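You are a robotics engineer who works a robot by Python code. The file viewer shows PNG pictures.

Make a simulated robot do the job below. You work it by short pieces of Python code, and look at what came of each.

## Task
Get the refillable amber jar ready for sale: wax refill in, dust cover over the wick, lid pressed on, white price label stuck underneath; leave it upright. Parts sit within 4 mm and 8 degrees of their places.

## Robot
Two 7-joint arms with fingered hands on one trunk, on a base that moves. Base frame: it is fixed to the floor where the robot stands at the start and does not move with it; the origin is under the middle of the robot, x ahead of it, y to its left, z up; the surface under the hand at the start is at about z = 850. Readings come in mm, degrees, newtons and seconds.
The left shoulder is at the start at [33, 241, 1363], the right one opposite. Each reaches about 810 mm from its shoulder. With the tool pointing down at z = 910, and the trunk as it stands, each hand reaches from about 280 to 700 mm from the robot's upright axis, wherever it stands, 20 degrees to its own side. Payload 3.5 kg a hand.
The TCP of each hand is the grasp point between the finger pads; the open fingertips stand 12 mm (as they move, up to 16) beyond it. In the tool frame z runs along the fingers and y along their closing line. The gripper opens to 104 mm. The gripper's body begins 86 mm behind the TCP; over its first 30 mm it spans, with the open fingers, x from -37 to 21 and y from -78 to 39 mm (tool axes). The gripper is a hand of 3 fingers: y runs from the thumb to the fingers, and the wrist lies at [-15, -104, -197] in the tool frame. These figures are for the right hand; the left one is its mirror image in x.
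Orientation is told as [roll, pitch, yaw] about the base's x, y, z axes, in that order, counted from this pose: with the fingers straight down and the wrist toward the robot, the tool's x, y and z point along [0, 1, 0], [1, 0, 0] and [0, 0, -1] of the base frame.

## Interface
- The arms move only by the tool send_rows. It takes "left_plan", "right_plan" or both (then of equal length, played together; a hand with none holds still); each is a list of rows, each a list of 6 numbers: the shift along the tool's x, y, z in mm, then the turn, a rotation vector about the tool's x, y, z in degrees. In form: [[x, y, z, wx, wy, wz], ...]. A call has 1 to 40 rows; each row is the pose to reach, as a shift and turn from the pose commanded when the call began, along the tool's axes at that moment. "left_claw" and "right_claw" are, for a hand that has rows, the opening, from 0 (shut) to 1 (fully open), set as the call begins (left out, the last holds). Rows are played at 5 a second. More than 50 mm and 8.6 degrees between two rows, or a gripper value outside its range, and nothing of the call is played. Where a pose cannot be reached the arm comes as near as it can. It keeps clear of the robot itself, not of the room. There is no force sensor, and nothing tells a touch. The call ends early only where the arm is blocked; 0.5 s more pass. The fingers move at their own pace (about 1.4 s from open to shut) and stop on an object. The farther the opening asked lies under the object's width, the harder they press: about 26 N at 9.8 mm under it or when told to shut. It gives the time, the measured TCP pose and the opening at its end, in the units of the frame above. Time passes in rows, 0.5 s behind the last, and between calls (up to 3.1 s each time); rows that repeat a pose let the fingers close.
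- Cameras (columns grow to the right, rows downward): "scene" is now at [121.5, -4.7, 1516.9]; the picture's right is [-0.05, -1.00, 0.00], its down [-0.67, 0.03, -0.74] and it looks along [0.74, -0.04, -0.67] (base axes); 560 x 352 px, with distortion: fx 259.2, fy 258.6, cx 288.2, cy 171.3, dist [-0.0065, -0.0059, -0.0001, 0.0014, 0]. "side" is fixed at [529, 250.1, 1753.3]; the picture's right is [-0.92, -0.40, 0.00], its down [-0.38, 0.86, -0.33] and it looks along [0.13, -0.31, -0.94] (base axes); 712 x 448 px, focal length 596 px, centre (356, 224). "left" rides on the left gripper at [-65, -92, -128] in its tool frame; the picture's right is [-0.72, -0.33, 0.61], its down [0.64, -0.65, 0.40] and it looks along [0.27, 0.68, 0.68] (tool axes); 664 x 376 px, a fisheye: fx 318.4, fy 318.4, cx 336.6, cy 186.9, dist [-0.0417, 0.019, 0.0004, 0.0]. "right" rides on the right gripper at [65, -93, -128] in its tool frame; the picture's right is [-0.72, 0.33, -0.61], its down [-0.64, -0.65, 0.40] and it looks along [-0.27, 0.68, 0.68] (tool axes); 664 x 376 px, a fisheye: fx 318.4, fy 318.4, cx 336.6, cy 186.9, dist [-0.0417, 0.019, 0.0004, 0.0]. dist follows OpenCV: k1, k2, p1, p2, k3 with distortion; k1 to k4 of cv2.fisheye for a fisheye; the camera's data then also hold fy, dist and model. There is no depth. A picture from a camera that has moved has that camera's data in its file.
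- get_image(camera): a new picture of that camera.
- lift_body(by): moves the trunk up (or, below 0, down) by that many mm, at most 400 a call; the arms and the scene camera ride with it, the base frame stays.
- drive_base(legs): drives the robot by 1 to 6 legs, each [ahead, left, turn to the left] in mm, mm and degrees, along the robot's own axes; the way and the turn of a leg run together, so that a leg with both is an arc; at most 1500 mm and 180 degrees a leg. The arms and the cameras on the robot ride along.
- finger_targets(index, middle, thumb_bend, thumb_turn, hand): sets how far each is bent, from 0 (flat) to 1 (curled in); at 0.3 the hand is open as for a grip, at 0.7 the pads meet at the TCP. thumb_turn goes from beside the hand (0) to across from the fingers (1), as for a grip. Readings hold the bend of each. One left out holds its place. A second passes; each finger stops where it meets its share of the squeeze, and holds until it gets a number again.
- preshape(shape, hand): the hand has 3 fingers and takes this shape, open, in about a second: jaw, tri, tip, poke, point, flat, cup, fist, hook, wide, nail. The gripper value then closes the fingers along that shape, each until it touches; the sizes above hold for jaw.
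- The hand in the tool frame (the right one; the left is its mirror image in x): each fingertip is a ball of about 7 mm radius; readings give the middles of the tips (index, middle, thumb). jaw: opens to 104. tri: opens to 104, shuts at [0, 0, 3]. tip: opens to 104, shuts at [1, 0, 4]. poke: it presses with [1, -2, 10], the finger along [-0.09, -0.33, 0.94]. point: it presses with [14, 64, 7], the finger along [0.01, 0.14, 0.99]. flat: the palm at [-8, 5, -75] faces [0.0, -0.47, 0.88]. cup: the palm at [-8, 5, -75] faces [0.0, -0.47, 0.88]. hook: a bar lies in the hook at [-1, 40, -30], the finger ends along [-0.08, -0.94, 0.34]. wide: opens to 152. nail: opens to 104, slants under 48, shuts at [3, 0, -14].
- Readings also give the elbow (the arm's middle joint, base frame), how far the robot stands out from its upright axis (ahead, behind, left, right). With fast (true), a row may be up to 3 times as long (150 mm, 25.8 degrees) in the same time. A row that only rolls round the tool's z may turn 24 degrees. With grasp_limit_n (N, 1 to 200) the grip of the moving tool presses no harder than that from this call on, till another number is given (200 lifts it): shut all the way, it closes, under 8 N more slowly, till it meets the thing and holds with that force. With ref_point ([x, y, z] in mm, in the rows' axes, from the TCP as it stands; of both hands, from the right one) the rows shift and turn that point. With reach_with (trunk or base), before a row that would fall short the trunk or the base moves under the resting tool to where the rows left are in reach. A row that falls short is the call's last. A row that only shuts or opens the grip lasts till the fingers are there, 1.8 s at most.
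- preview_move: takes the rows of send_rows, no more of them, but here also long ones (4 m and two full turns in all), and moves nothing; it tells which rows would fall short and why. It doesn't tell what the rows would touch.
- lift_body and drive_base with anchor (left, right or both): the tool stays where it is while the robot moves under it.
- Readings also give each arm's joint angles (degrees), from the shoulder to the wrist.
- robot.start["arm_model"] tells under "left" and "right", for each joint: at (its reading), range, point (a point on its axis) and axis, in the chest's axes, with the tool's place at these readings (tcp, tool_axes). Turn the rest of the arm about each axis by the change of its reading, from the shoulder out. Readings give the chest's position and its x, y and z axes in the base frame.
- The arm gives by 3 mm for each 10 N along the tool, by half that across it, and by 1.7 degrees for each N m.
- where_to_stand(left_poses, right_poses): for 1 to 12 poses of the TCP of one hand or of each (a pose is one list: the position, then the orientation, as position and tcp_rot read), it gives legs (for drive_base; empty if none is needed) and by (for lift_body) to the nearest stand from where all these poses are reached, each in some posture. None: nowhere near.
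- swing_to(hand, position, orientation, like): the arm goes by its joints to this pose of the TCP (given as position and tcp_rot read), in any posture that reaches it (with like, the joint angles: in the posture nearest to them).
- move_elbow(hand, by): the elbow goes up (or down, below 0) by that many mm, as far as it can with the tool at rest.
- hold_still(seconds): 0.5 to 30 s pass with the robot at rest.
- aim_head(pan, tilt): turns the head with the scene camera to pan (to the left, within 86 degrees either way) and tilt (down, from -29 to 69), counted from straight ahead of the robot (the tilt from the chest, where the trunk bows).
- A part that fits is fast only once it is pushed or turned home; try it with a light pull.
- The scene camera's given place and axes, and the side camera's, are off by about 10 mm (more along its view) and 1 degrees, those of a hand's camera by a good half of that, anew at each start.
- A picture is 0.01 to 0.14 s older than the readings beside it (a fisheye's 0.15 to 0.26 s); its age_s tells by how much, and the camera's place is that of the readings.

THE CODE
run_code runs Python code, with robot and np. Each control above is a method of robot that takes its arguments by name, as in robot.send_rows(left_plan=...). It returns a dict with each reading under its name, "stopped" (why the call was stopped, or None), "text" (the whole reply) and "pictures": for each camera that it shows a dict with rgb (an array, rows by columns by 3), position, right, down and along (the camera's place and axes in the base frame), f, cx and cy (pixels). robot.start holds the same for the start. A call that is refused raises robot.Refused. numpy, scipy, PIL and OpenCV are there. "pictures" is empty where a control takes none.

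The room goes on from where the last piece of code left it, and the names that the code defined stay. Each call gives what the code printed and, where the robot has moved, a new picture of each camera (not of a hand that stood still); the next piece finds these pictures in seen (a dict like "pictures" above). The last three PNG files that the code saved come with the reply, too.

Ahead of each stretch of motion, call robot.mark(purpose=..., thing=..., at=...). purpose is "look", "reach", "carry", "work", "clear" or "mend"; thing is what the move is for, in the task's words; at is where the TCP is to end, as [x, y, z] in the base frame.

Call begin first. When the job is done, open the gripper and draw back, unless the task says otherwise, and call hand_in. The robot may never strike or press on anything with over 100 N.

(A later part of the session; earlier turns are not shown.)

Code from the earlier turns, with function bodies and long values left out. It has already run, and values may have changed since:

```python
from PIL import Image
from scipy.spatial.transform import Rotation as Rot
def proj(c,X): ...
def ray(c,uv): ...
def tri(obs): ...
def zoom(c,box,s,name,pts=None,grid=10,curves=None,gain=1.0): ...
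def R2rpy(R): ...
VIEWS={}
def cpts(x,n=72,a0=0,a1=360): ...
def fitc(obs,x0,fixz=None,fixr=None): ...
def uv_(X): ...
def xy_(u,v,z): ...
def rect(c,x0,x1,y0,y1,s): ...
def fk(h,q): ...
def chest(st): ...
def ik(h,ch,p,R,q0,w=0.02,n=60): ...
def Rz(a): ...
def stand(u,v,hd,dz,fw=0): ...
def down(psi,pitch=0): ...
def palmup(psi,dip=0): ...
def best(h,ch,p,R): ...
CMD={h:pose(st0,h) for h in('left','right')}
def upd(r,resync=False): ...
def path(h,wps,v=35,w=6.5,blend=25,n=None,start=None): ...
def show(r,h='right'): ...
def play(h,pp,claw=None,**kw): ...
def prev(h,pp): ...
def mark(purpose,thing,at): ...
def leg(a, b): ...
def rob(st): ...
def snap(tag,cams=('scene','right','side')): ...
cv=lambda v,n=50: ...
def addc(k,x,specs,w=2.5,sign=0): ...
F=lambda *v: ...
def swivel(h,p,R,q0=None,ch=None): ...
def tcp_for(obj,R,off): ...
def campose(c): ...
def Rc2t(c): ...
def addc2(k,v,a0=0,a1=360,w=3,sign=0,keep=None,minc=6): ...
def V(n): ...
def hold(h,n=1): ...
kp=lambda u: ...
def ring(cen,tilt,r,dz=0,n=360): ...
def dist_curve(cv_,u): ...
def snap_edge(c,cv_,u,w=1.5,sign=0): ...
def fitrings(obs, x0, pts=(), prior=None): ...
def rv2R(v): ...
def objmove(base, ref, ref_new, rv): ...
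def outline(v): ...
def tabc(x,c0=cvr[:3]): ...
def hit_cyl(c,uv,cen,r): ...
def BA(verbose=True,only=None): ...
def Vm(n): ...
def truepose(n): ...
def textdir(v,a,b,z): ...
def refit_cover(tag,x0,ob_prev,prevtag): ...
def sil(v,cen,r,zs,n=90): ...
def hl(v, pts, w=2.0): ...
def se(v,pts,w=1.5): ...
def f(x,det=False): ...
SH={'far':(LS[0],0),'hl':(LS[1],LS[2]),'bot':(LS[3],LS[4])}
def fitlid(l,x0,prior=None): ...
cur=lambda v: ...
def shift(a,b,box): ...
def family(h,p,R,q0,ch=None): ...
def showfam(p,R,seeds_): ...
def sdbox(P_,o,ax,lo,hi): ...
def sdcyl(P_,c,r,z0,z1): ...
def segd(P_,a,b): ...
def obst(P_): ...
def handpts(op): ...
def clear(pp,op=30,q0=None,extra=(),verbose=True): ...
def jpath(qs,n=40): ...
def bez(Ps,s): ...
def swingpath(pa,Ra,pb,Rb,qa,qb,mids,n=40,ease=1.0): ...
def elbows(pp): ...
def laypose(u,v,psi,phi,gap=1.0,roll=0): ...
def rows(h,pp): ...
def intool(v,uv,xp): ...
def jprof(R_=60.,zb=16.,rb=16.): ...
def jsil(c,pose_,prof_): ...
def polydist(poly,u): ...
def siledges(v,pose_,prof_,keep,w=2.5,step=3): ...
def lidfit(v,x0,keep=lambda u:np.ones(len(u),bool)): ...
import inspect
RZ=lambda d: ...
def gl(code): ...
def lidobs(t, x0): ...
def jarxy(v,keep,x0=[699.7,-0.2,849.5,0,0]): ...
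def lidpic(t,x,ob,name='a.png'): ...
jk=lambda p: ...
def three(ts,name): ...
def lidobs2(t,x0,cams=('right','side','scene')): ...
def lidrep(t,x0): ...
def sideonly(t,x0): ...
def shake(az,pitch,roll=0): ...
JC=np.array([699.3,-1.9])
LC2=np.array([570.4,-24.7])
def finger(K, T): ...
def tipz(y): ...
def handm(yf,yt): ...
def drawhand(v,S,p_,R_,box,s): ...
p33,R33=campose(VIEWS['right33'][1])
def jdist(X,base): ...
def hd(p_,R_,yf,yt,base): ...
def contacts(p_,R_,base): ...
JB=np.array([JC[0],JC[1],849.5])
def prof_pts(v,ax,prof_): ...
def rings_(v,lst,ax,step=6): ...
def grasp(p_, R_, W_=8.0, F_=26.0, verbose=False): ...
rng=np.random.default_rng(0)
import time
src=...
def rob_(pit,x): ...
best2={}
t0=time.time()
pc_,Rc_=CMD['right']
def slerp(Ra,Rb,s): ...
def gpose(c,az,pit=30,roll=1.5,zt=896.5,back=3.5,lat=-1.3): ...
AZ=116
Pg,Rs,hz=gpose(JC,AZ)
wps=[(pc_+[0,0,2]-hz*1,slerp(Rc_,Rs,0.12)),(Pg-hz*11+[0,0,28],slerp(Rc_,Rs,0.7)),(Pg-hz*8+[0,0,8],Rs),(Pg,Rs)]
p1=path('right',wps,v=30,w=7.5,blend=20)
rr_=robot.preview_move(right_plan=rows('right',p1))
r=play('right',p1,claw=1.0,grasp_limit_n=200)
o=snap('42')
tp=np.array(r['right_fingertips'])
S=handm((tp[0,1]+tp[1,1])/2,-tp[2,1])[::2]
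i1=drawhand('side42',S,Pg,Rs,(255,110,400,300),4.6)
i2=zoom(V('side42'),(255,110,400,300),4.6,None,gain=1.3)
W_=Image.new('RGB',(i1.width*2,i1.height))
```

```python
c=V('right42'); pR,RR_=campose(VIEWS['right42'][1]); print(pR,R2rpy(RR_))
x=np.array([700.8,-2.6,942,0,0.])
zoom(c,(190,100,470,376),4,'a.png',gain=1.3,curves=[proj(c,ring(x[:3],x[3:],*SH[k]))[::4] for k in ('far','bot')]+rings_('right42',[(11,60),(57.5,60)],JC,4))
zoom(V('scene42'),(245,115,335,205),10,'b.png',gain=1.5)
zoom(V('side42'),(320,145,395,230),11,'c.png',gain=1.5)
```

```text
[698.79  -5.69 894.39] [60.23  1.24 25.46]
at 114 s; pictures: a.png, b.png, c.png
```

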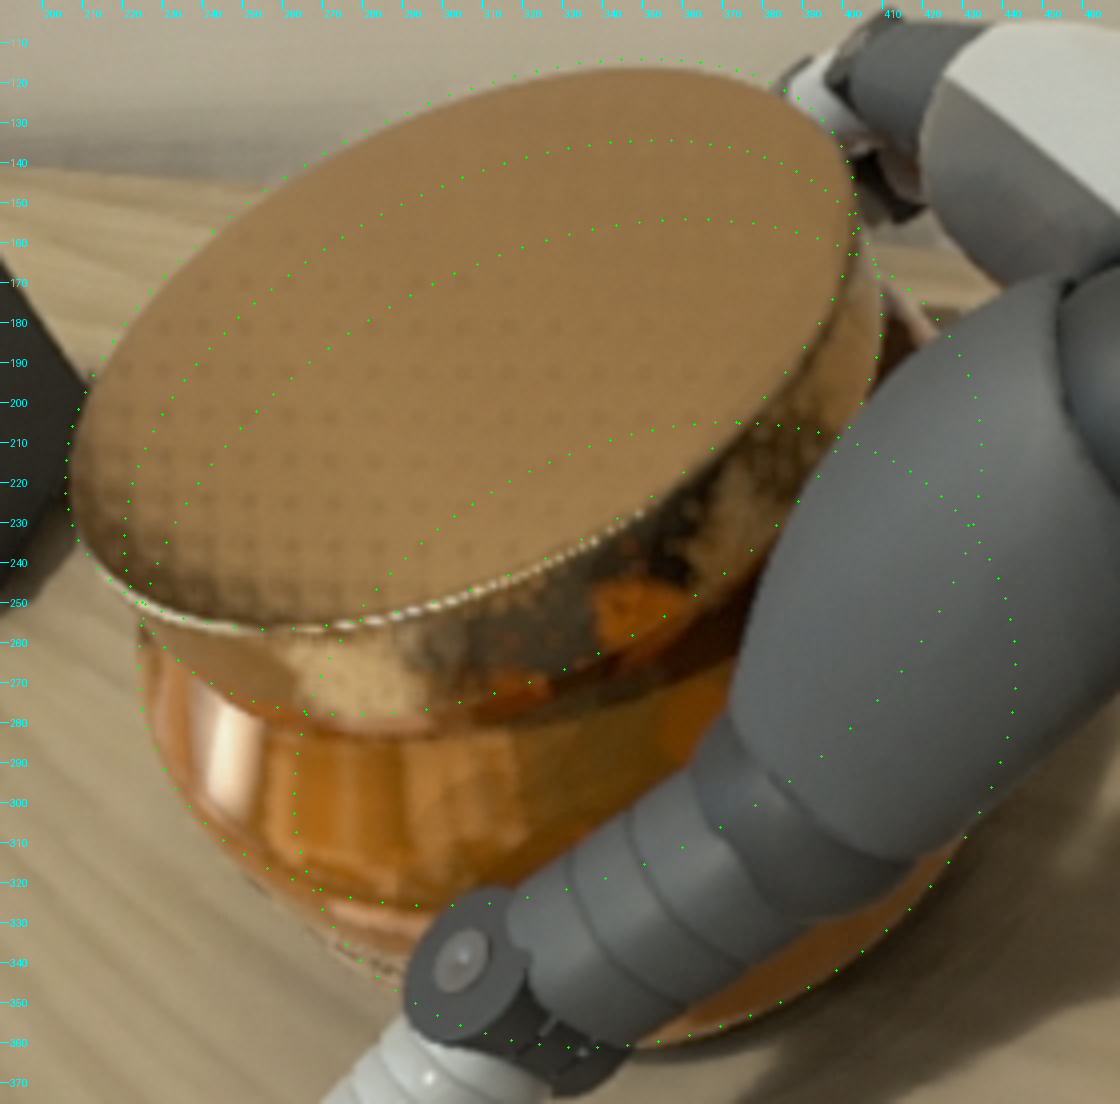

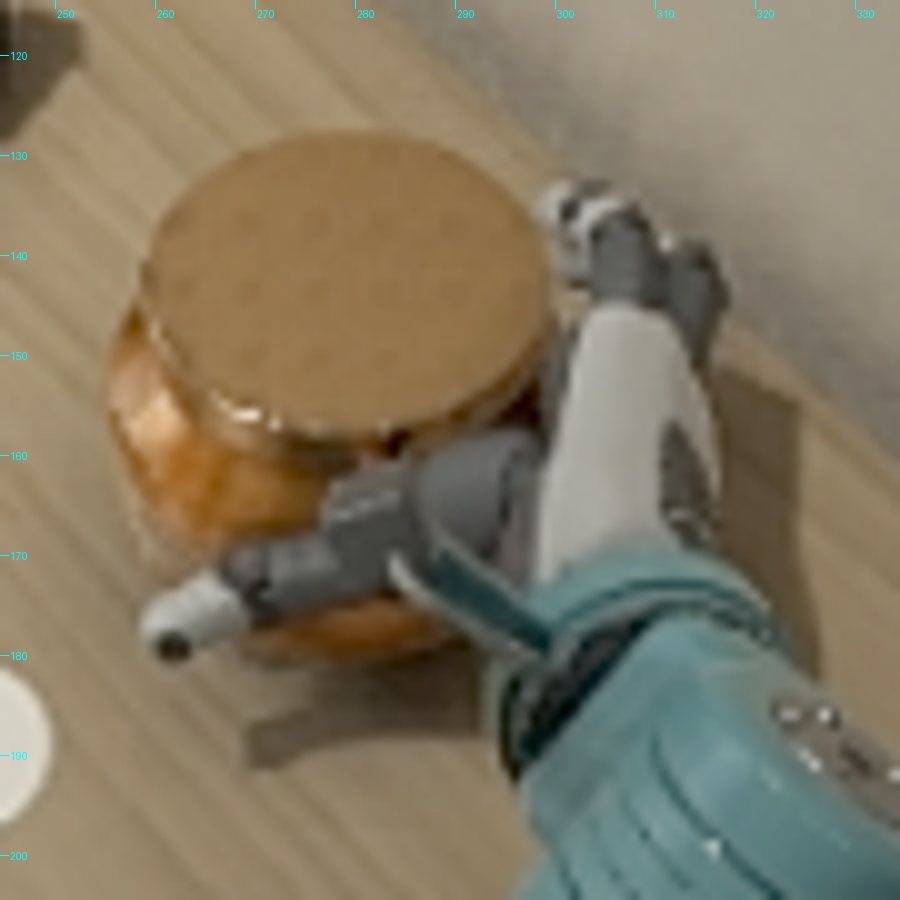

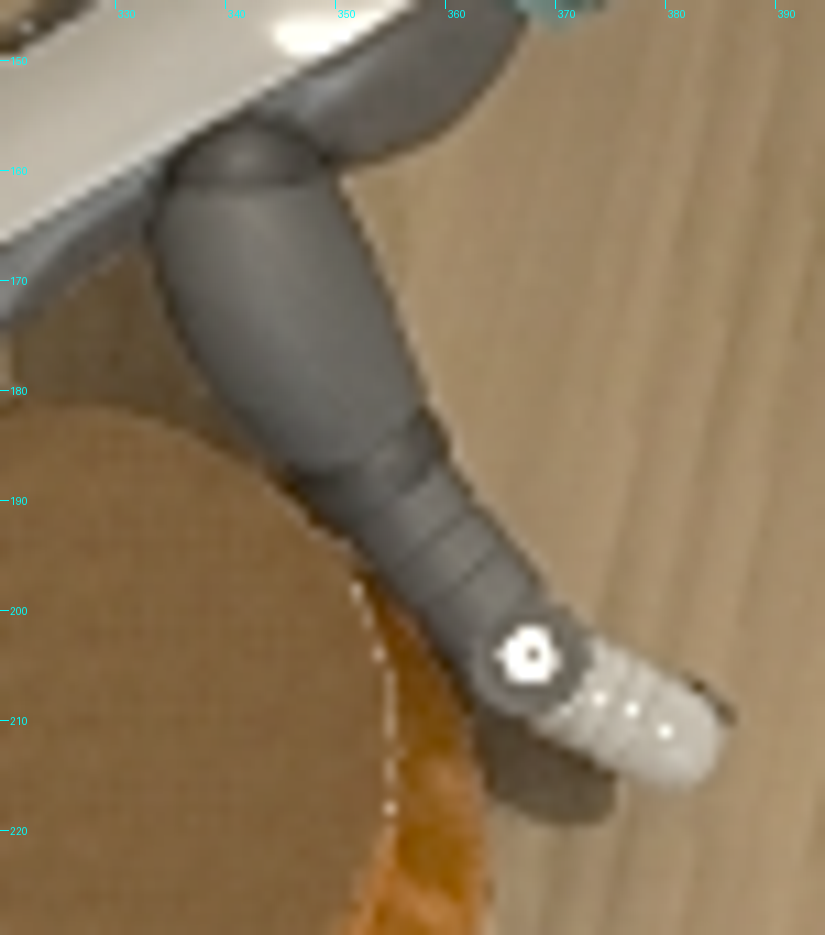

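```python
pT=np.array([699.0,-5.7,895.3]); RT=Rs
def totool(X,p_=pT,R_=RT): return (np.array(X)-p_)@R_
def onplane(c,uv,p_,R_,x):
    d=ray(c,uv)[0]@R_; o_=(c['position']-p_)@R_; t=(x-o_[0])/d[0]; return o_+t*d
X,e=tri([(V('side42'),(367.7,204.0)),(V('right42'),(305,339.5))]); pin=totool(X); print('pin',pin,e)
X,e=tri([(V('side42'),(380,211.2)),(V('scene42'),(262,177))]); print('tip',totool(X),e)
for nm,uv,x_ in [('base',(341.5,163),14),('mcp',(353,187.5),9),('ip',(367.7,204),pin[0])]: print(nm,onplane(V('side42'),uv,pT,RT,x_))
print('hand42 pin',onplane(V('right42'),(305,339.5),pR,RR_,pin[0]))
for t,uv in [(33,(297.3,329)),(34,(299.8,314)),(40,(299.5,321))]:
    p_,R_=campose(VIEWS['right%d'%t][1]); print(t,onplane(V('right%d'%t),uv,p_,R_,pin[0]))
ims=[zoom(V('right%d'%t),(255,150,495,376),2.3,None,gain=1.6) for t in (42,33,40)]
W_=Image.new('RGB',(sum(i.width for i in ims),ims[0].height))
for i,im in enumerate(ims): W_.paste(im,(i*im.width,0))
W_.save('a.png')
```

```text
pin [  5.9  -65.15 -27.4 ] [[-0.2, -0.1], [-0.5, 0.7]]
tip [ -0.23 -83.55 -14.9 ] [[-0.1, -0.1], [-0.1, 0.0]]
base [ 14.   -28.79 -90.41]
mcp [  9.   -44.36 -53.17]
ip [  5.9  -65.49 -27.28]
hand42 pin [  5.9  -64.12 -26.  ]
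33 [  5.9  -58.85 -16.42]
34 [  5.9  -51.   -12.66]
40 [  5.9 -54.8 -15.2]
at 114 s; pictures: a.png
```

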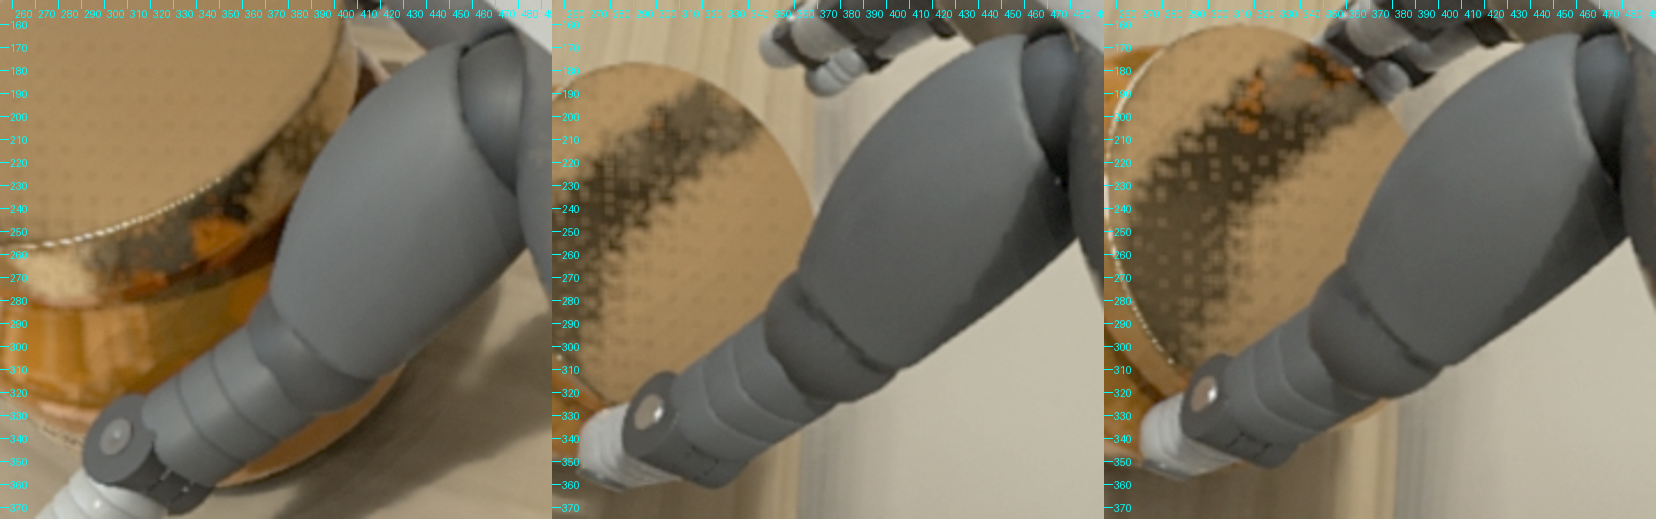

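```python
def thumbJ(yt):
    s=(yt-64)/(83-64.)
    B=np.array([4,-31,-92.]); M=np.array([1,-44.5,-54.5])+s*np.array([-1,-1.8,-0.8]); I=np.array([-1.5,-58.8,-19.5])+s*np.array([-1.5,-6.5,-8.5]); T=np.array([0,-yt,np.interp(yt,[55,60,64,66,83],[2,1,-1,-2,-14.5])])
    return B,M,I,T
def handm(yf,yt):
    S=[]
    for Kx,tx in [(12,6),(-10,-11)]:
        J=finger([Kx,28 if Kx>0 else 31,-77 if Kx>0 else -75],[tx,yf,np.interp(yf,[0,52,59,63,83],[4,4,2.5,1,-13.3])])
        for a,b,r0,r1,nm in [(0,1,10,10,'prox'),(1,2,9,9,'mid'),(2,3,8,7,'dist')]:
            for s in np.linspace(0,1,6): S.append((J[a]+(J[b]-J[a])*s,r0+(r1-r0)*s,('i' if Kx>0 else 'm')+nm))
    J=thumbJ(yt)
    for a,b,r0,r1,nm in [(0,1,13.5,12,'tprox'),(1,2,10,9,'tmid'),(2,3,9,8,'tdist')]:
        for s in np.linspace(0,1,9): S.append((J[a]+(J[b]-J[a])*s,r0+(r1-r0)*s,nm+'%.1f'%s))
    for x in(-18,0,12):
        for s in np.linspace(0,80,9): S.append((np.array([x,28,-77.])-s*np.array([0,.88,.47]),11,'palm'))
    return S
S=handm(83,83)
i1=drawhand('side42',S[::2],pT,RT,(255,130,400,240),5.5); i2=drawhand('right42',S[36::2],pR,RR_,(255,150,495,376),2.7); i3=drawhand('right33',handm(60.5,64)[36::2],p33,R33,(255,150,495,376),2.7)
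W_=Image.new('RGB',(1450,1220)); W_.paste(i1,(0,0)); W_.paste(i2,(0,610)); W_.paste(i3,(650,610)); W_.save('a.png')
YS=np.arange(83,54,-0.5); HM=[handm(y,y) for y in YS]
HX=np.array([[s[0] for s in S] for S in HM]); HR=np.array([s[1] for s in HM[0]]); HN=np.array([s[2] for s in HM[0]]); HG=np.array([n[0] for n in HN])
exec(src.replace('d[0].min()<3','d[0].min()<0.3'))
print('now',grasp2(pT-JB,RT))
t0=time.time()
for pit in [24,30,36]:
    bb=(99,None,None,None)
    for i in range(130):
        x=np.array([rng.uniform(-6,10),rng.uniform(-7,2),rng.uniform(-10,0),rng.uniform(40,54)]) if i<40 else bb[3]+rng.normal(size=4)*[2.5,1,1.5,1.5]
        v=rob_(pit,x)
        if v[0]<bb[0]: bb=(*v,x)
    best2[pit]=bb; print(pit,round(bb[0],2),bb[3].round(1),bb[2],bb[1],round(time.time()-t0))
```

```text
now (np.float64(0.7752681904694962), {'info': [(np.float64(76.0), 'tmid0.9', [-38.0, -46.0, 57.0], [0.62, 0.75, -0.25]), (np.float64(68.5), 'idist', [56.0, 21.0, 53.0], [-0.94, -0.34, 0.01]), (np.float64(68.0), 'mdist', [58.0, 16.0, 36.0], [-0.96, -0.27, -0.02])], 'lid': 6.6, 'fn': array([26., 16., 12.]), 'ft': array([11., 13.,  5.])})
24 0.7 [ 4.5 -4.8  3.7 45.9] [0.65 0.65 0.7  0.63 0.71 0.68 0.65] {'info': [(np.float64(76.5), 'tmid0.8', [-56.0, -22.0, 58.0], [0.83, 0.33, -0.44]), (np.float64(72.0), 'imid', [57.0, -19.0, 57.0], [-0.91, 0.3, -0.29]), (np.float64(72.0), 'mdist', [60.0, -7.0, 33.0], [-0.99, 0.12, 0.0])], 'lid': 4.6, 'fn': array([26., 12., 17.]), 'ft': array([16.,  8., 11.])} 6
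30 0.68 [ 2.7 -4.1 -2.4 48.7] [0.62 0.65 0.71 0.54 0.71 0.64 0.64] {'info': [(np.float64(70.0), 'tmid1.0', [-57.0, -19.0, 57.0], [0.89, 0.29, -0.36]), (np.float64(70.5), 'idist', [60.0, -7.0, 55.0], [-0.99, 0.12, 0.02]), (np.float64(70.0), 'mdist', [59.0, -12.0, 38.0], [-0.98, 0.2, -0.02])], 'lid': 5.7, 'fn': array([26., 17., 12.]), 'ft': array([14., 11.,  4.])} 12
36 0.69 [ 5.2 -4.6 -6.6 51.8] [0.52 0.5  0.61 0.51 0.6  0.61 0.55] {'info': [(np.float64(64.5), 'tdist0.6', [-59.0, -9.0, 58.0], [0.92, 0.14, -0.38]), (np.float64(70.0), 'idist', [59.0, -9.0, 54.0], [-0.99, 0.15, 0.01]), (np.float64(69.5), 'mdist', [57.0, -18.0, 40.0], [-0.96, 0.3, -0.01])], 'lid': 6.1, 'fn': array([26., 17., 12.]), 'ft': array([14.,  9.,  2.])} 17
at 114 s; pictures: a.png
```

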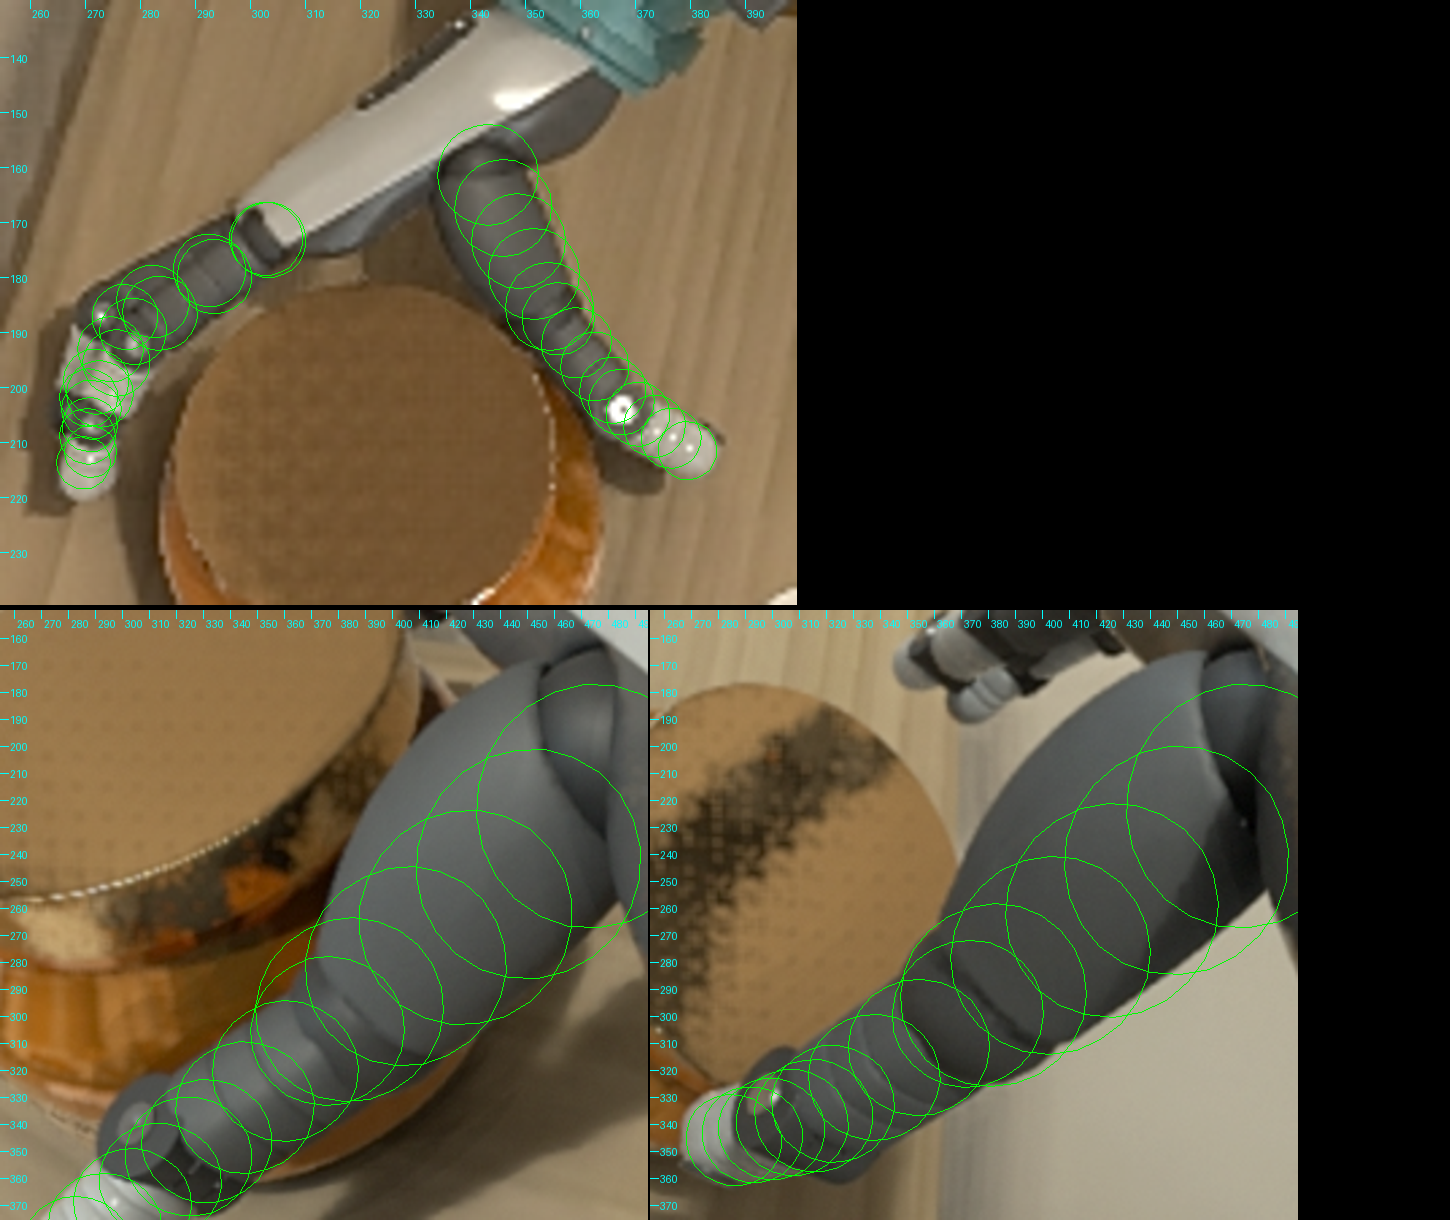

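```python
off=Pg-pT   # commanded minus actual
Pn,Rn,hz=gpose(JC,AZ,pit=32,roll=3.5,zt=849.5+49.5,back=4.5,lat=-4.3)
print(grasp2(Pn-JB,Rn))
PG=Pn+off; RG=Rn
mark('reach','amber jar',PG)
pb,Rb=CMD['right']
r=play('right',[(pb+(PG-pb)*s,slerp(Rb,RG,s)) for s in (0.5,1.0)],claw=0.95)
r=play('right',hold('right',2),claw=0.66)
o=snap('43')
i2=zoom(V('side43'),(255,130,400,280),5.5,None,gain=1.3); i1=zoom(V('right43'),(190,100,470,376),3,None,gain=1.3)
W_=Image.new('RGB',(i1.width+i2.width,i1.height)); W_.paste(i1,(0,0)); W_.paste(i2,(i1.width,0)); W_.save('a.png')
print(jarxy('side43',lambda p:(p[0]>300 and p[1]>248))); sideonly(43,[701,-2.4,942,0,0])
```

```text
(np.float64(0.6388081531912958), {'info': [(np.float64(67.0), 'tdist0.1', [-44.0, -40.0, 58.0], [0.67, 0.61, -0.42]), (np.float64(70.5), 'idist', [56.0, 20.0, 53.0], [-0.94, -0.34, -0.01]), (np.float64(70.0), 'mdist', [59.0, 13.0, 39.0], [-0.98, -0.21, -0.01])], 'lid': 6.5, 'fn': array([26., 17., 13.]), 'ft': array([15., 11.,  3.])})
t 114.4 stopped None | right [698.4  -7.8 899.5] uv [472.38 197.67 899.5 ] rot [57.7, 2.9, 24.3] w 147.5 err [ 0.33 -0.05 -0.7 ] [-0.2  -0.16  0.17]
   q [-8.3, 7.6, -10.9, 112.2, -37.2, -48.9, 119.9] elbow [ 453. -272.  986.] tips [[6.5, 76.8, -10.8], [-11.6, 78.6, -11.6], [-0.1, -77.7, -10.3]] bend [0.19, 0.18, 0.0, 1.0] chest [487.7, -482.0, 1284.8]
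t 116.1 stopped None | right [698.3  -8.8 901.5] uv [472.11 196.7  901.5 ] rot [57.9, 2.5, 24.1] w 110.1 err [ 0.23 -1.05  1.3 ] [ 0.14 -0.45 -0.04]
   q [-8.5, 7.6, -10.9, 112.5, -37.7, -48.7, 119.9] elbow [ 452. -275.  985.] tips [[7.7, 61.6, 2.1], [-10.9, 62.3, 3.2], [0.5, -66.3, -1.2]] bend [0.28, 0.28, 0.2, 0.97] chest [488.4, -483.4, 1284.9]
(array([696.87,  -1.72]), np.float64(1.2), 19)
43 [696.2   -4.14] 0.27 [695.7   -2.29] lid-jar [ 0.5  -1.85]
at 116 s; pictures: scene, right, side, a.png
```

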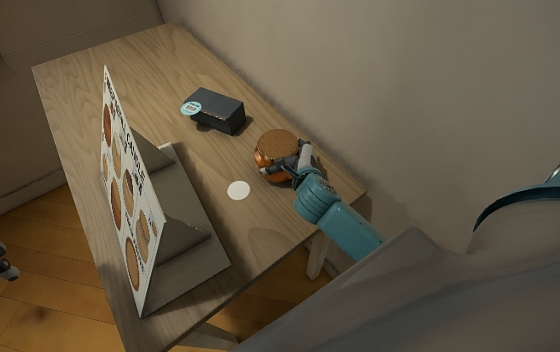

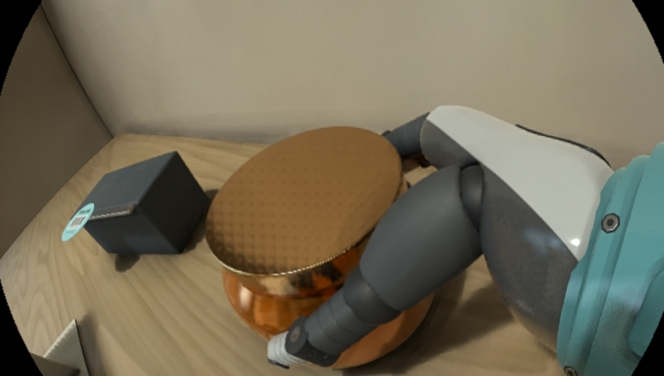

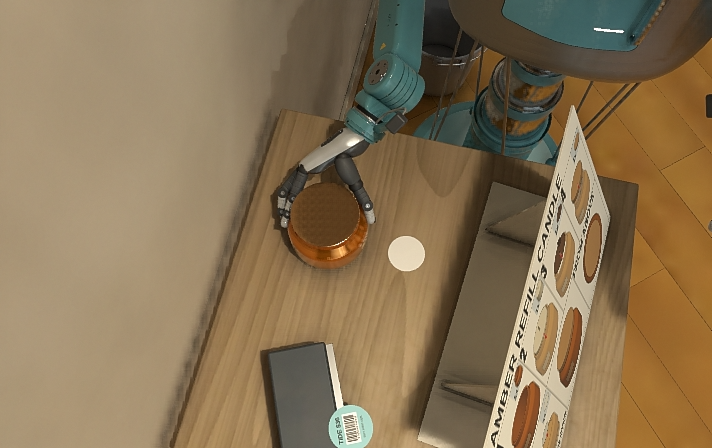

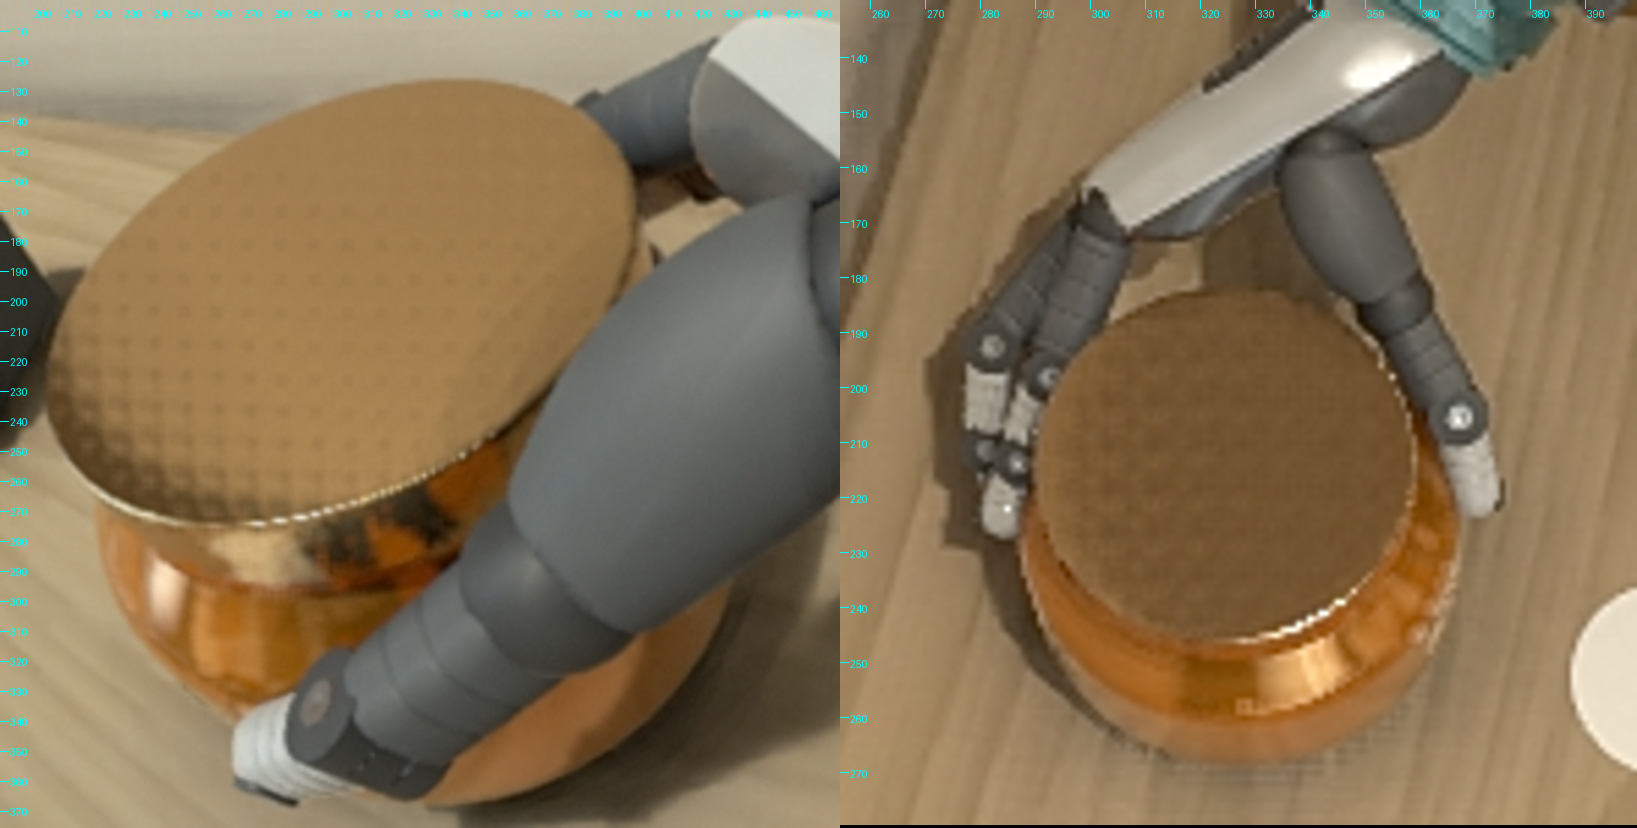

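```python
mark('carry','amber jar onto the white price label',PG+[570.4-695.3,-24.7+2.5,0])
pp=[(PG+[0,0,z],RG) for z in (1.5,4.5,9,14,17,18)]
r=play('right',pp)
o=snap('44')
def pair(t0,t1,name='a.png'):
    W_=Image.new('RGB',(1680,1400))
    for i,t in enumerate((t0,t1)):
        W_.paste(zoom(V('right%d'%t),(190,100,470,376),2.5,None,gain=1.3),(0,700*i))
        W_.paste(zoom(V('side%d'%t),(270,160,390,280),4.5,None,gain=1.3),(700,700*i))
        W_.paste(zoom(V('scene%d'%t),(245,115,320,195),5.8,None,gain=1.5),(1240,700*i))
    W_.save(name)
pair(43,44)
```

```text
t 117.8 stopped None | right [697.1  -6.7 918.9] uv [471.3  198.98 918.9 ] rot [57.9, 3.0, 24.2] w 108.3 err [-0.97  1.05  0.7 ] [-0.06  0.01  0.06]
   q [-7.0, 12.4, -14.1, 115.9, -35.1, -54.8, 122.0] elbow [ 479. -266.  988.] tips [[6.3, 53.7, 4.7], [-11.1, 60.3, 4.4], [-0.7, -61.8, 0.0]] bend [0.33, 0.3, 0.38, 0.98] chest [487.9, -482.4, 1284.6]
at 118 s; pictures: scene, right, side, a.png
```

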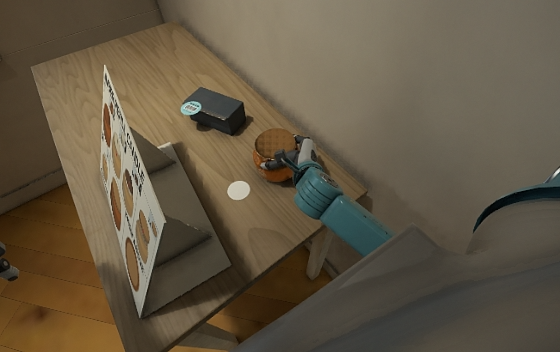

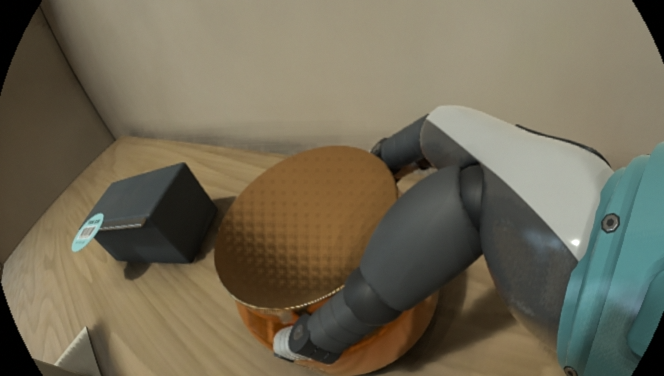

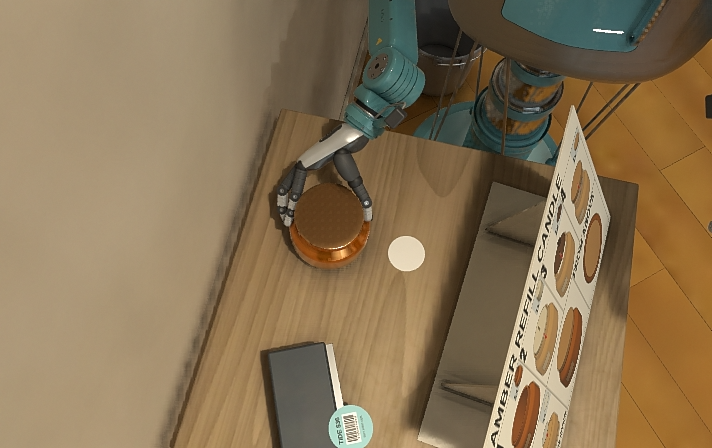

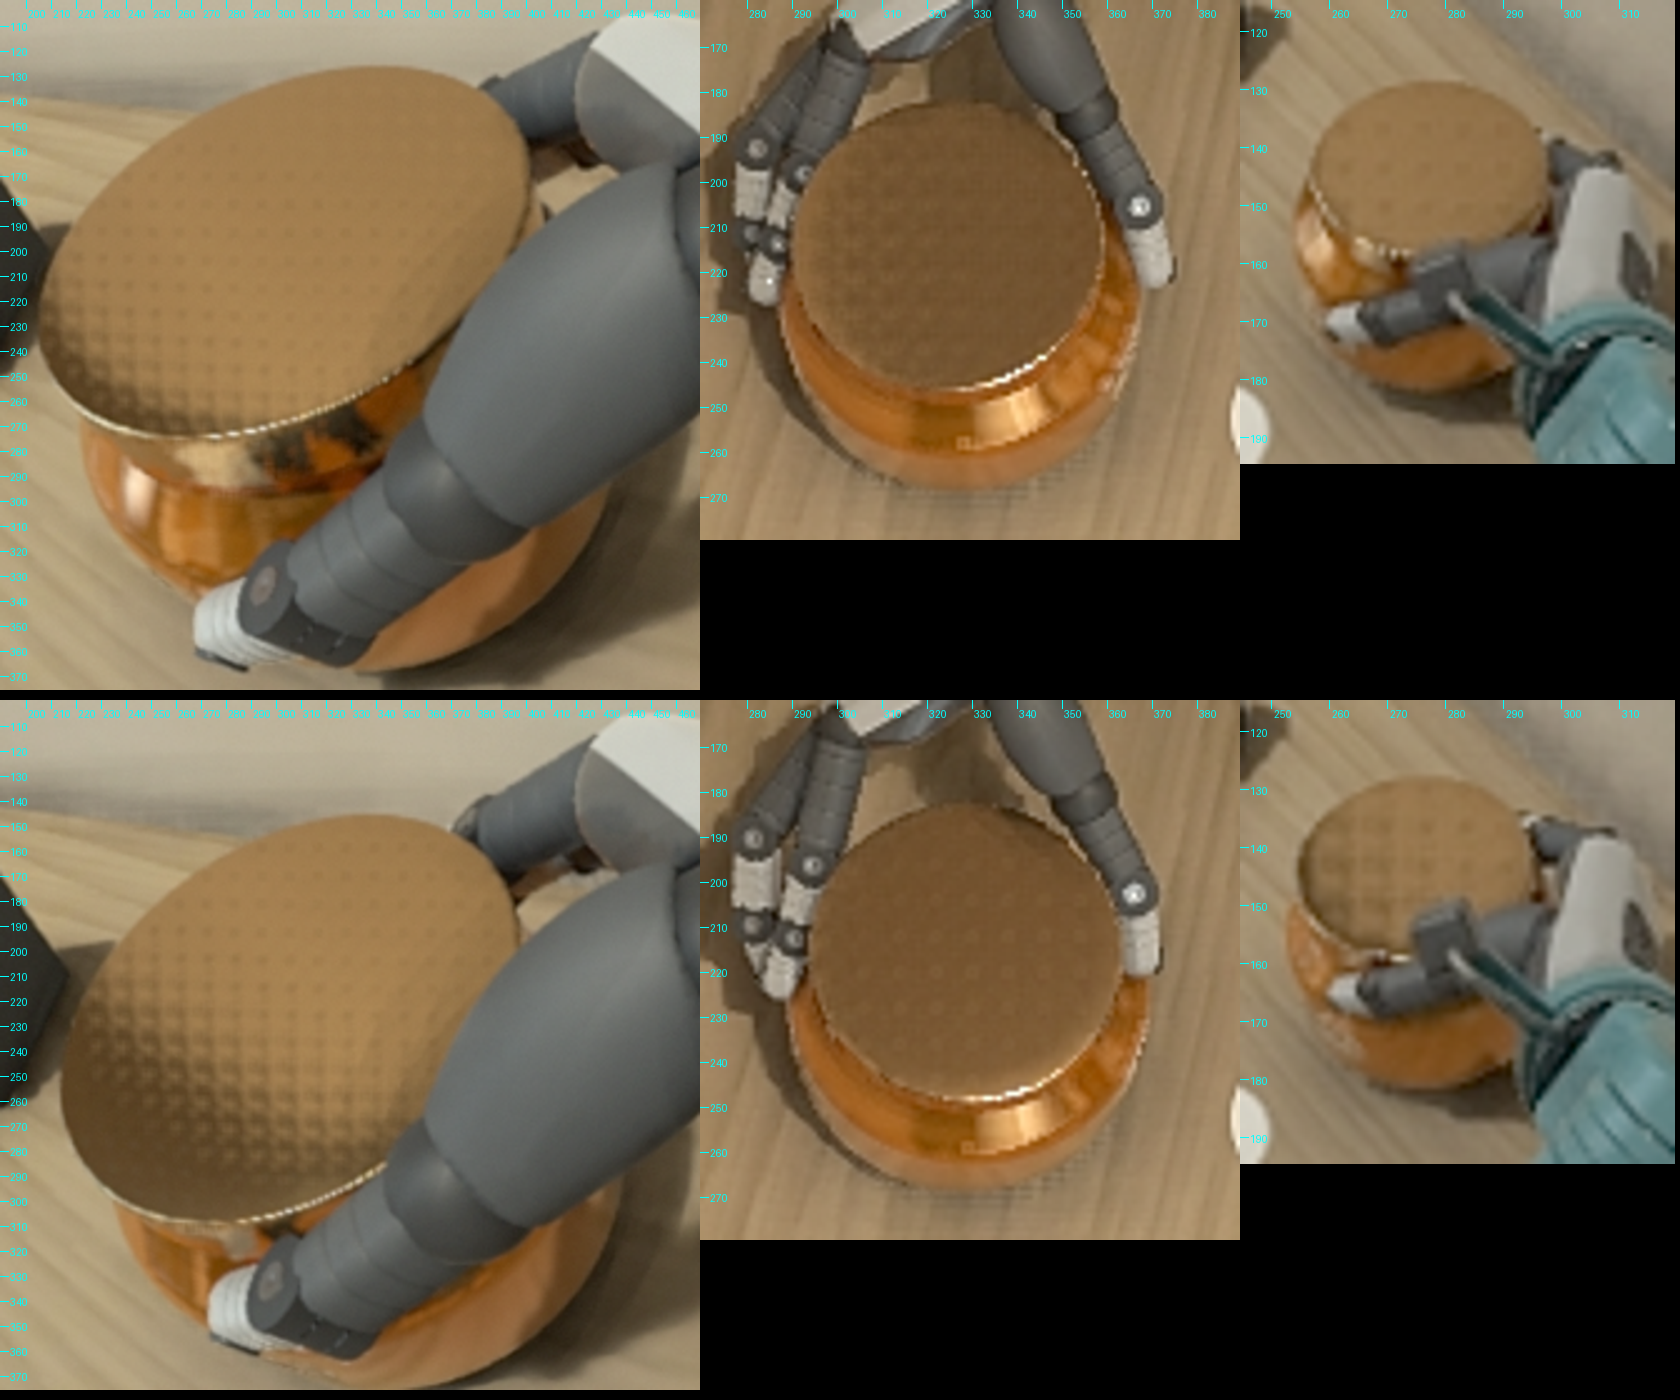

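```python
pf2=[(0,52.0),(11,60),(57.5,60)]
def lidall(t,x0,keeps,w=(3,1.5,1.5),it_=2):
    x=np.array(x0,float)
    for it in range(it_):
        ob=[]
        for cam,ww,st in zip(('right','side','scene'),w,(5,6,9)):
            if cam not in keeps: continue
            v=cam+str(t); q=proj(V(v),ring(x[:3],x[3:],*SH['far']))[:-1:st]; m_=keeps[cam](q); ob.append((v,'far',se(v,q[m_],w=ww)))
        x,e,sd=fitrings([(v,*SH[k],u) for v,k,u in ob],x)
    return x,e,sd,ob
def showfit(t,xl,ob,xj,name='a.png',boxes=((190,100,470,376),(270,160,390,280),(245,115,320,195))):
    W_=Image.new('RGB',(1760,700)); x_=0
    for cam,box,s in zip(('right','side','scene'),boxes,(2.5,5,6)):
        v=cam+str(t); pts=[u for vv,k,u in ob if vv==v]
        im=zoom(V(v),box,s,None,gain=1.3,pts=np.concatenate(pts) if pts else None,curves=[proj(V(v),ring(xl[:3],xl[3:],*SH['far']))[::6],jsil(V(v),xj,pf2)[::3]]); W_.paste(im,(x_,0)); x_+=im.width
    W_.save(name)
kp_={'right':lambda q:(q[:,1]<(262-(q[:,0]-205)*0.55))&(q[:,0]<372),'side':lambda q:(q[:,1]<200)&(q[:,0]>305)&(q[:,0]<345),'scene':lambda q:(q[:,1]<143)&(q[:,0]<292)}
for t,x0 in [(43,[696.2,-3,942,0,0]),(44,[690.5,-2,944,0,-3.5])]:
    x,e,sd,ob=lidall(t,x0,kp_,w=(5,2,1.5),it_=3); print(t,x,e,sd)
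    ax_=Rot.from_rotvec([x[3],x[4],0],degrees=True).apply([0,0,1.]); xj=np.r_[x[:3]-92.5*ax_-[1.0,-0.9,0],x[3:]]; print('  bottom',xj)
    showfit(t,x,ob,xj,'a.png' if t==43 else 'b.png')
```

```text
43 [697.05  -2.54 942.31  -0.7    0.17] 0.3045429429338505 [0.15 0.36 0.16 0.31 0.19]
  bottom [695.77  -2.78 849.82  -0.7    0.17]
44 [688.78  -2.41 946.88  -0.63  -5.21] 0.7349680611135304 [0.48 0.42 0.25 0.49 0.46]
  bottom [696.18  -2.53 854.77  -0.63  -5.21]
at 118 s; pictures: a.png, b.png
```

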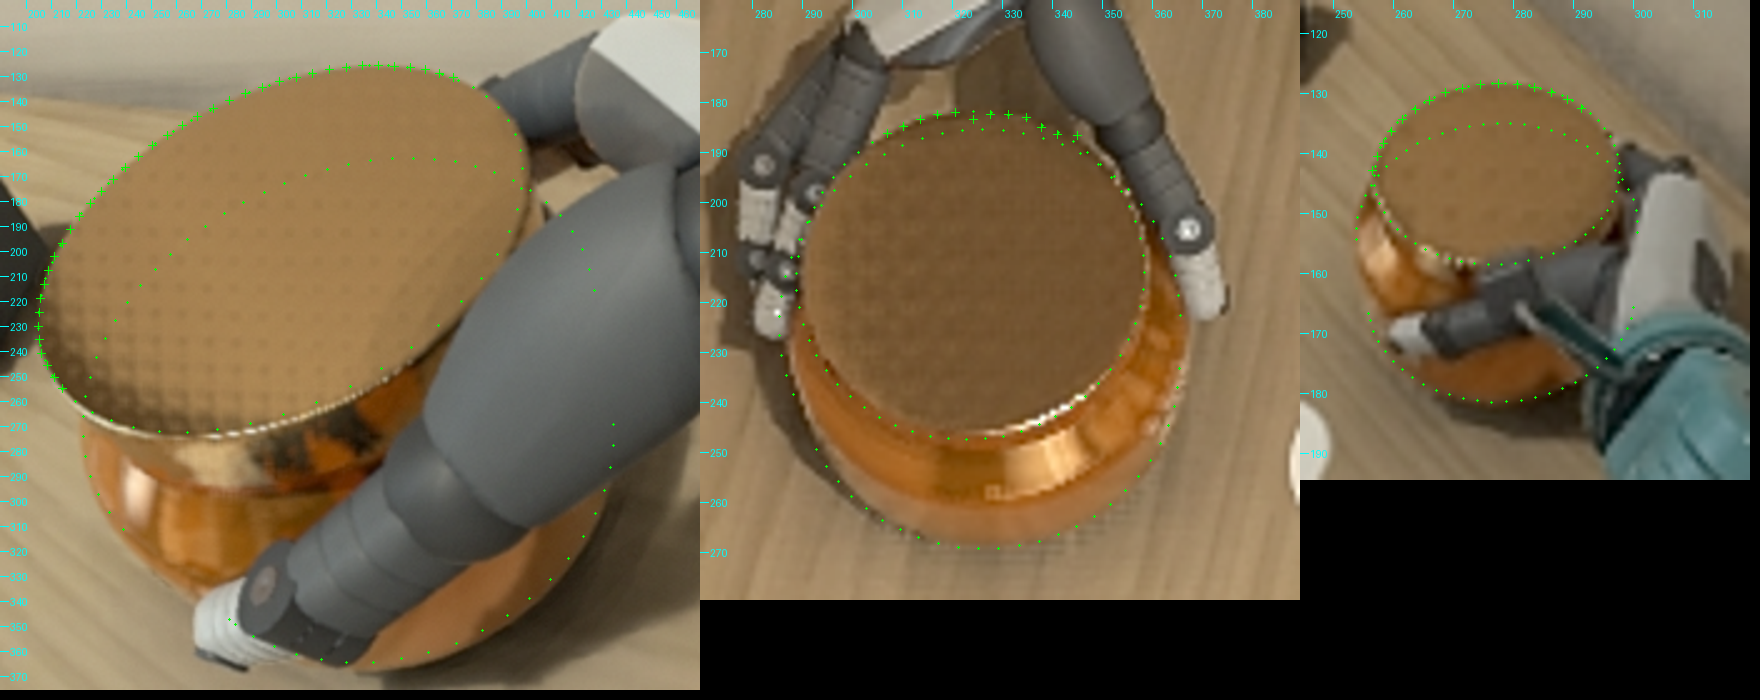

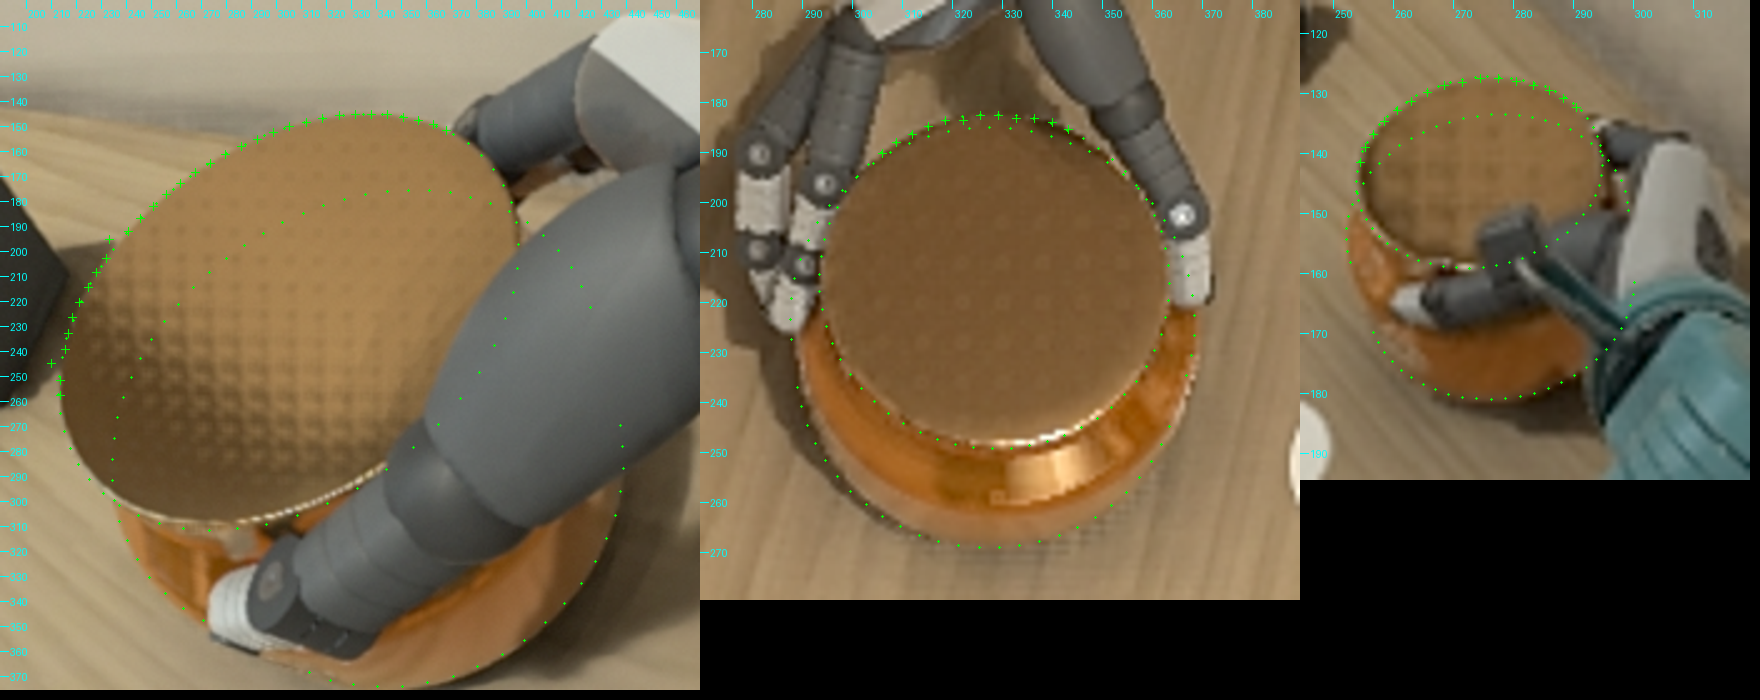

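```python
def rel(p_,R_,pts,xj):
    Q=Rot.from_rotvec([xj[3],xj[4],0],degrees=True).as_matrix()
    for nm,t_ in pts.items():
        X=(p_+R_@np.array(t_)-xj[:3])@Q; print('  ',nm,'r %.1f az %.0f z %.1f'%(np.hypot(X[0],X[1]),np.degrees(np.arctan2(X[1],X[0])),X[2]))
p43,R43=campose(VIEWS['right43'][1]); p44,R44=campose(VIEWS['right44'][1]); print(p43,p44)
rel(p43,R43,dict(i=[7.7,61.6,2.1],m=[-10.9,62.3,3.2],t=[0.5,-66.3,-1.2],tip_=[-1.7,-59.5,-20.5]),np.array([695.8,-2.7,849.6,0,0]))
rel(p44,R44,dict(i=[6.3,53.7,4.7],m=[-11.1,60.3,4.4],t=[-0.7,-61.8,0],tip_=[-1.5,-58,-18.5]),np.array([696.2,-2.5,854.5,0,-5.3]))
c=V('side43')
zoom(c,(270,185,385,245),12,'a.png',gain=1.5,pts=proj(c,np.array([p43+R43@np.array(t_) for t_ in ([7.7,61.6,2.1],[-10.9,62.3,3.2],[0.5,-66.3,-1.2])]+[[695.8,-2.7,900]])),curves=rings_('side43',[(57.5,60),(40,60)],[695.8,-2.7],4))
```

```text
[698.54  -9.46 901.03] [698.42  -6.41 917.76]
   i r 61.5 az 23 z 54.1
   m r 62.4 az 15 z 37.8
   t r 67.0 az -149 z 55.4
   tip_ r 64.6 az -132 z 63.5
   i r 59.3 az 25 z 58.5
   m r 64.4 az 17 z 42.8
   t r 56.1 az -148 z 70.7
   tip_ r 55.9 az -130 z 78.6
at 118 s; pictures: a.png
```

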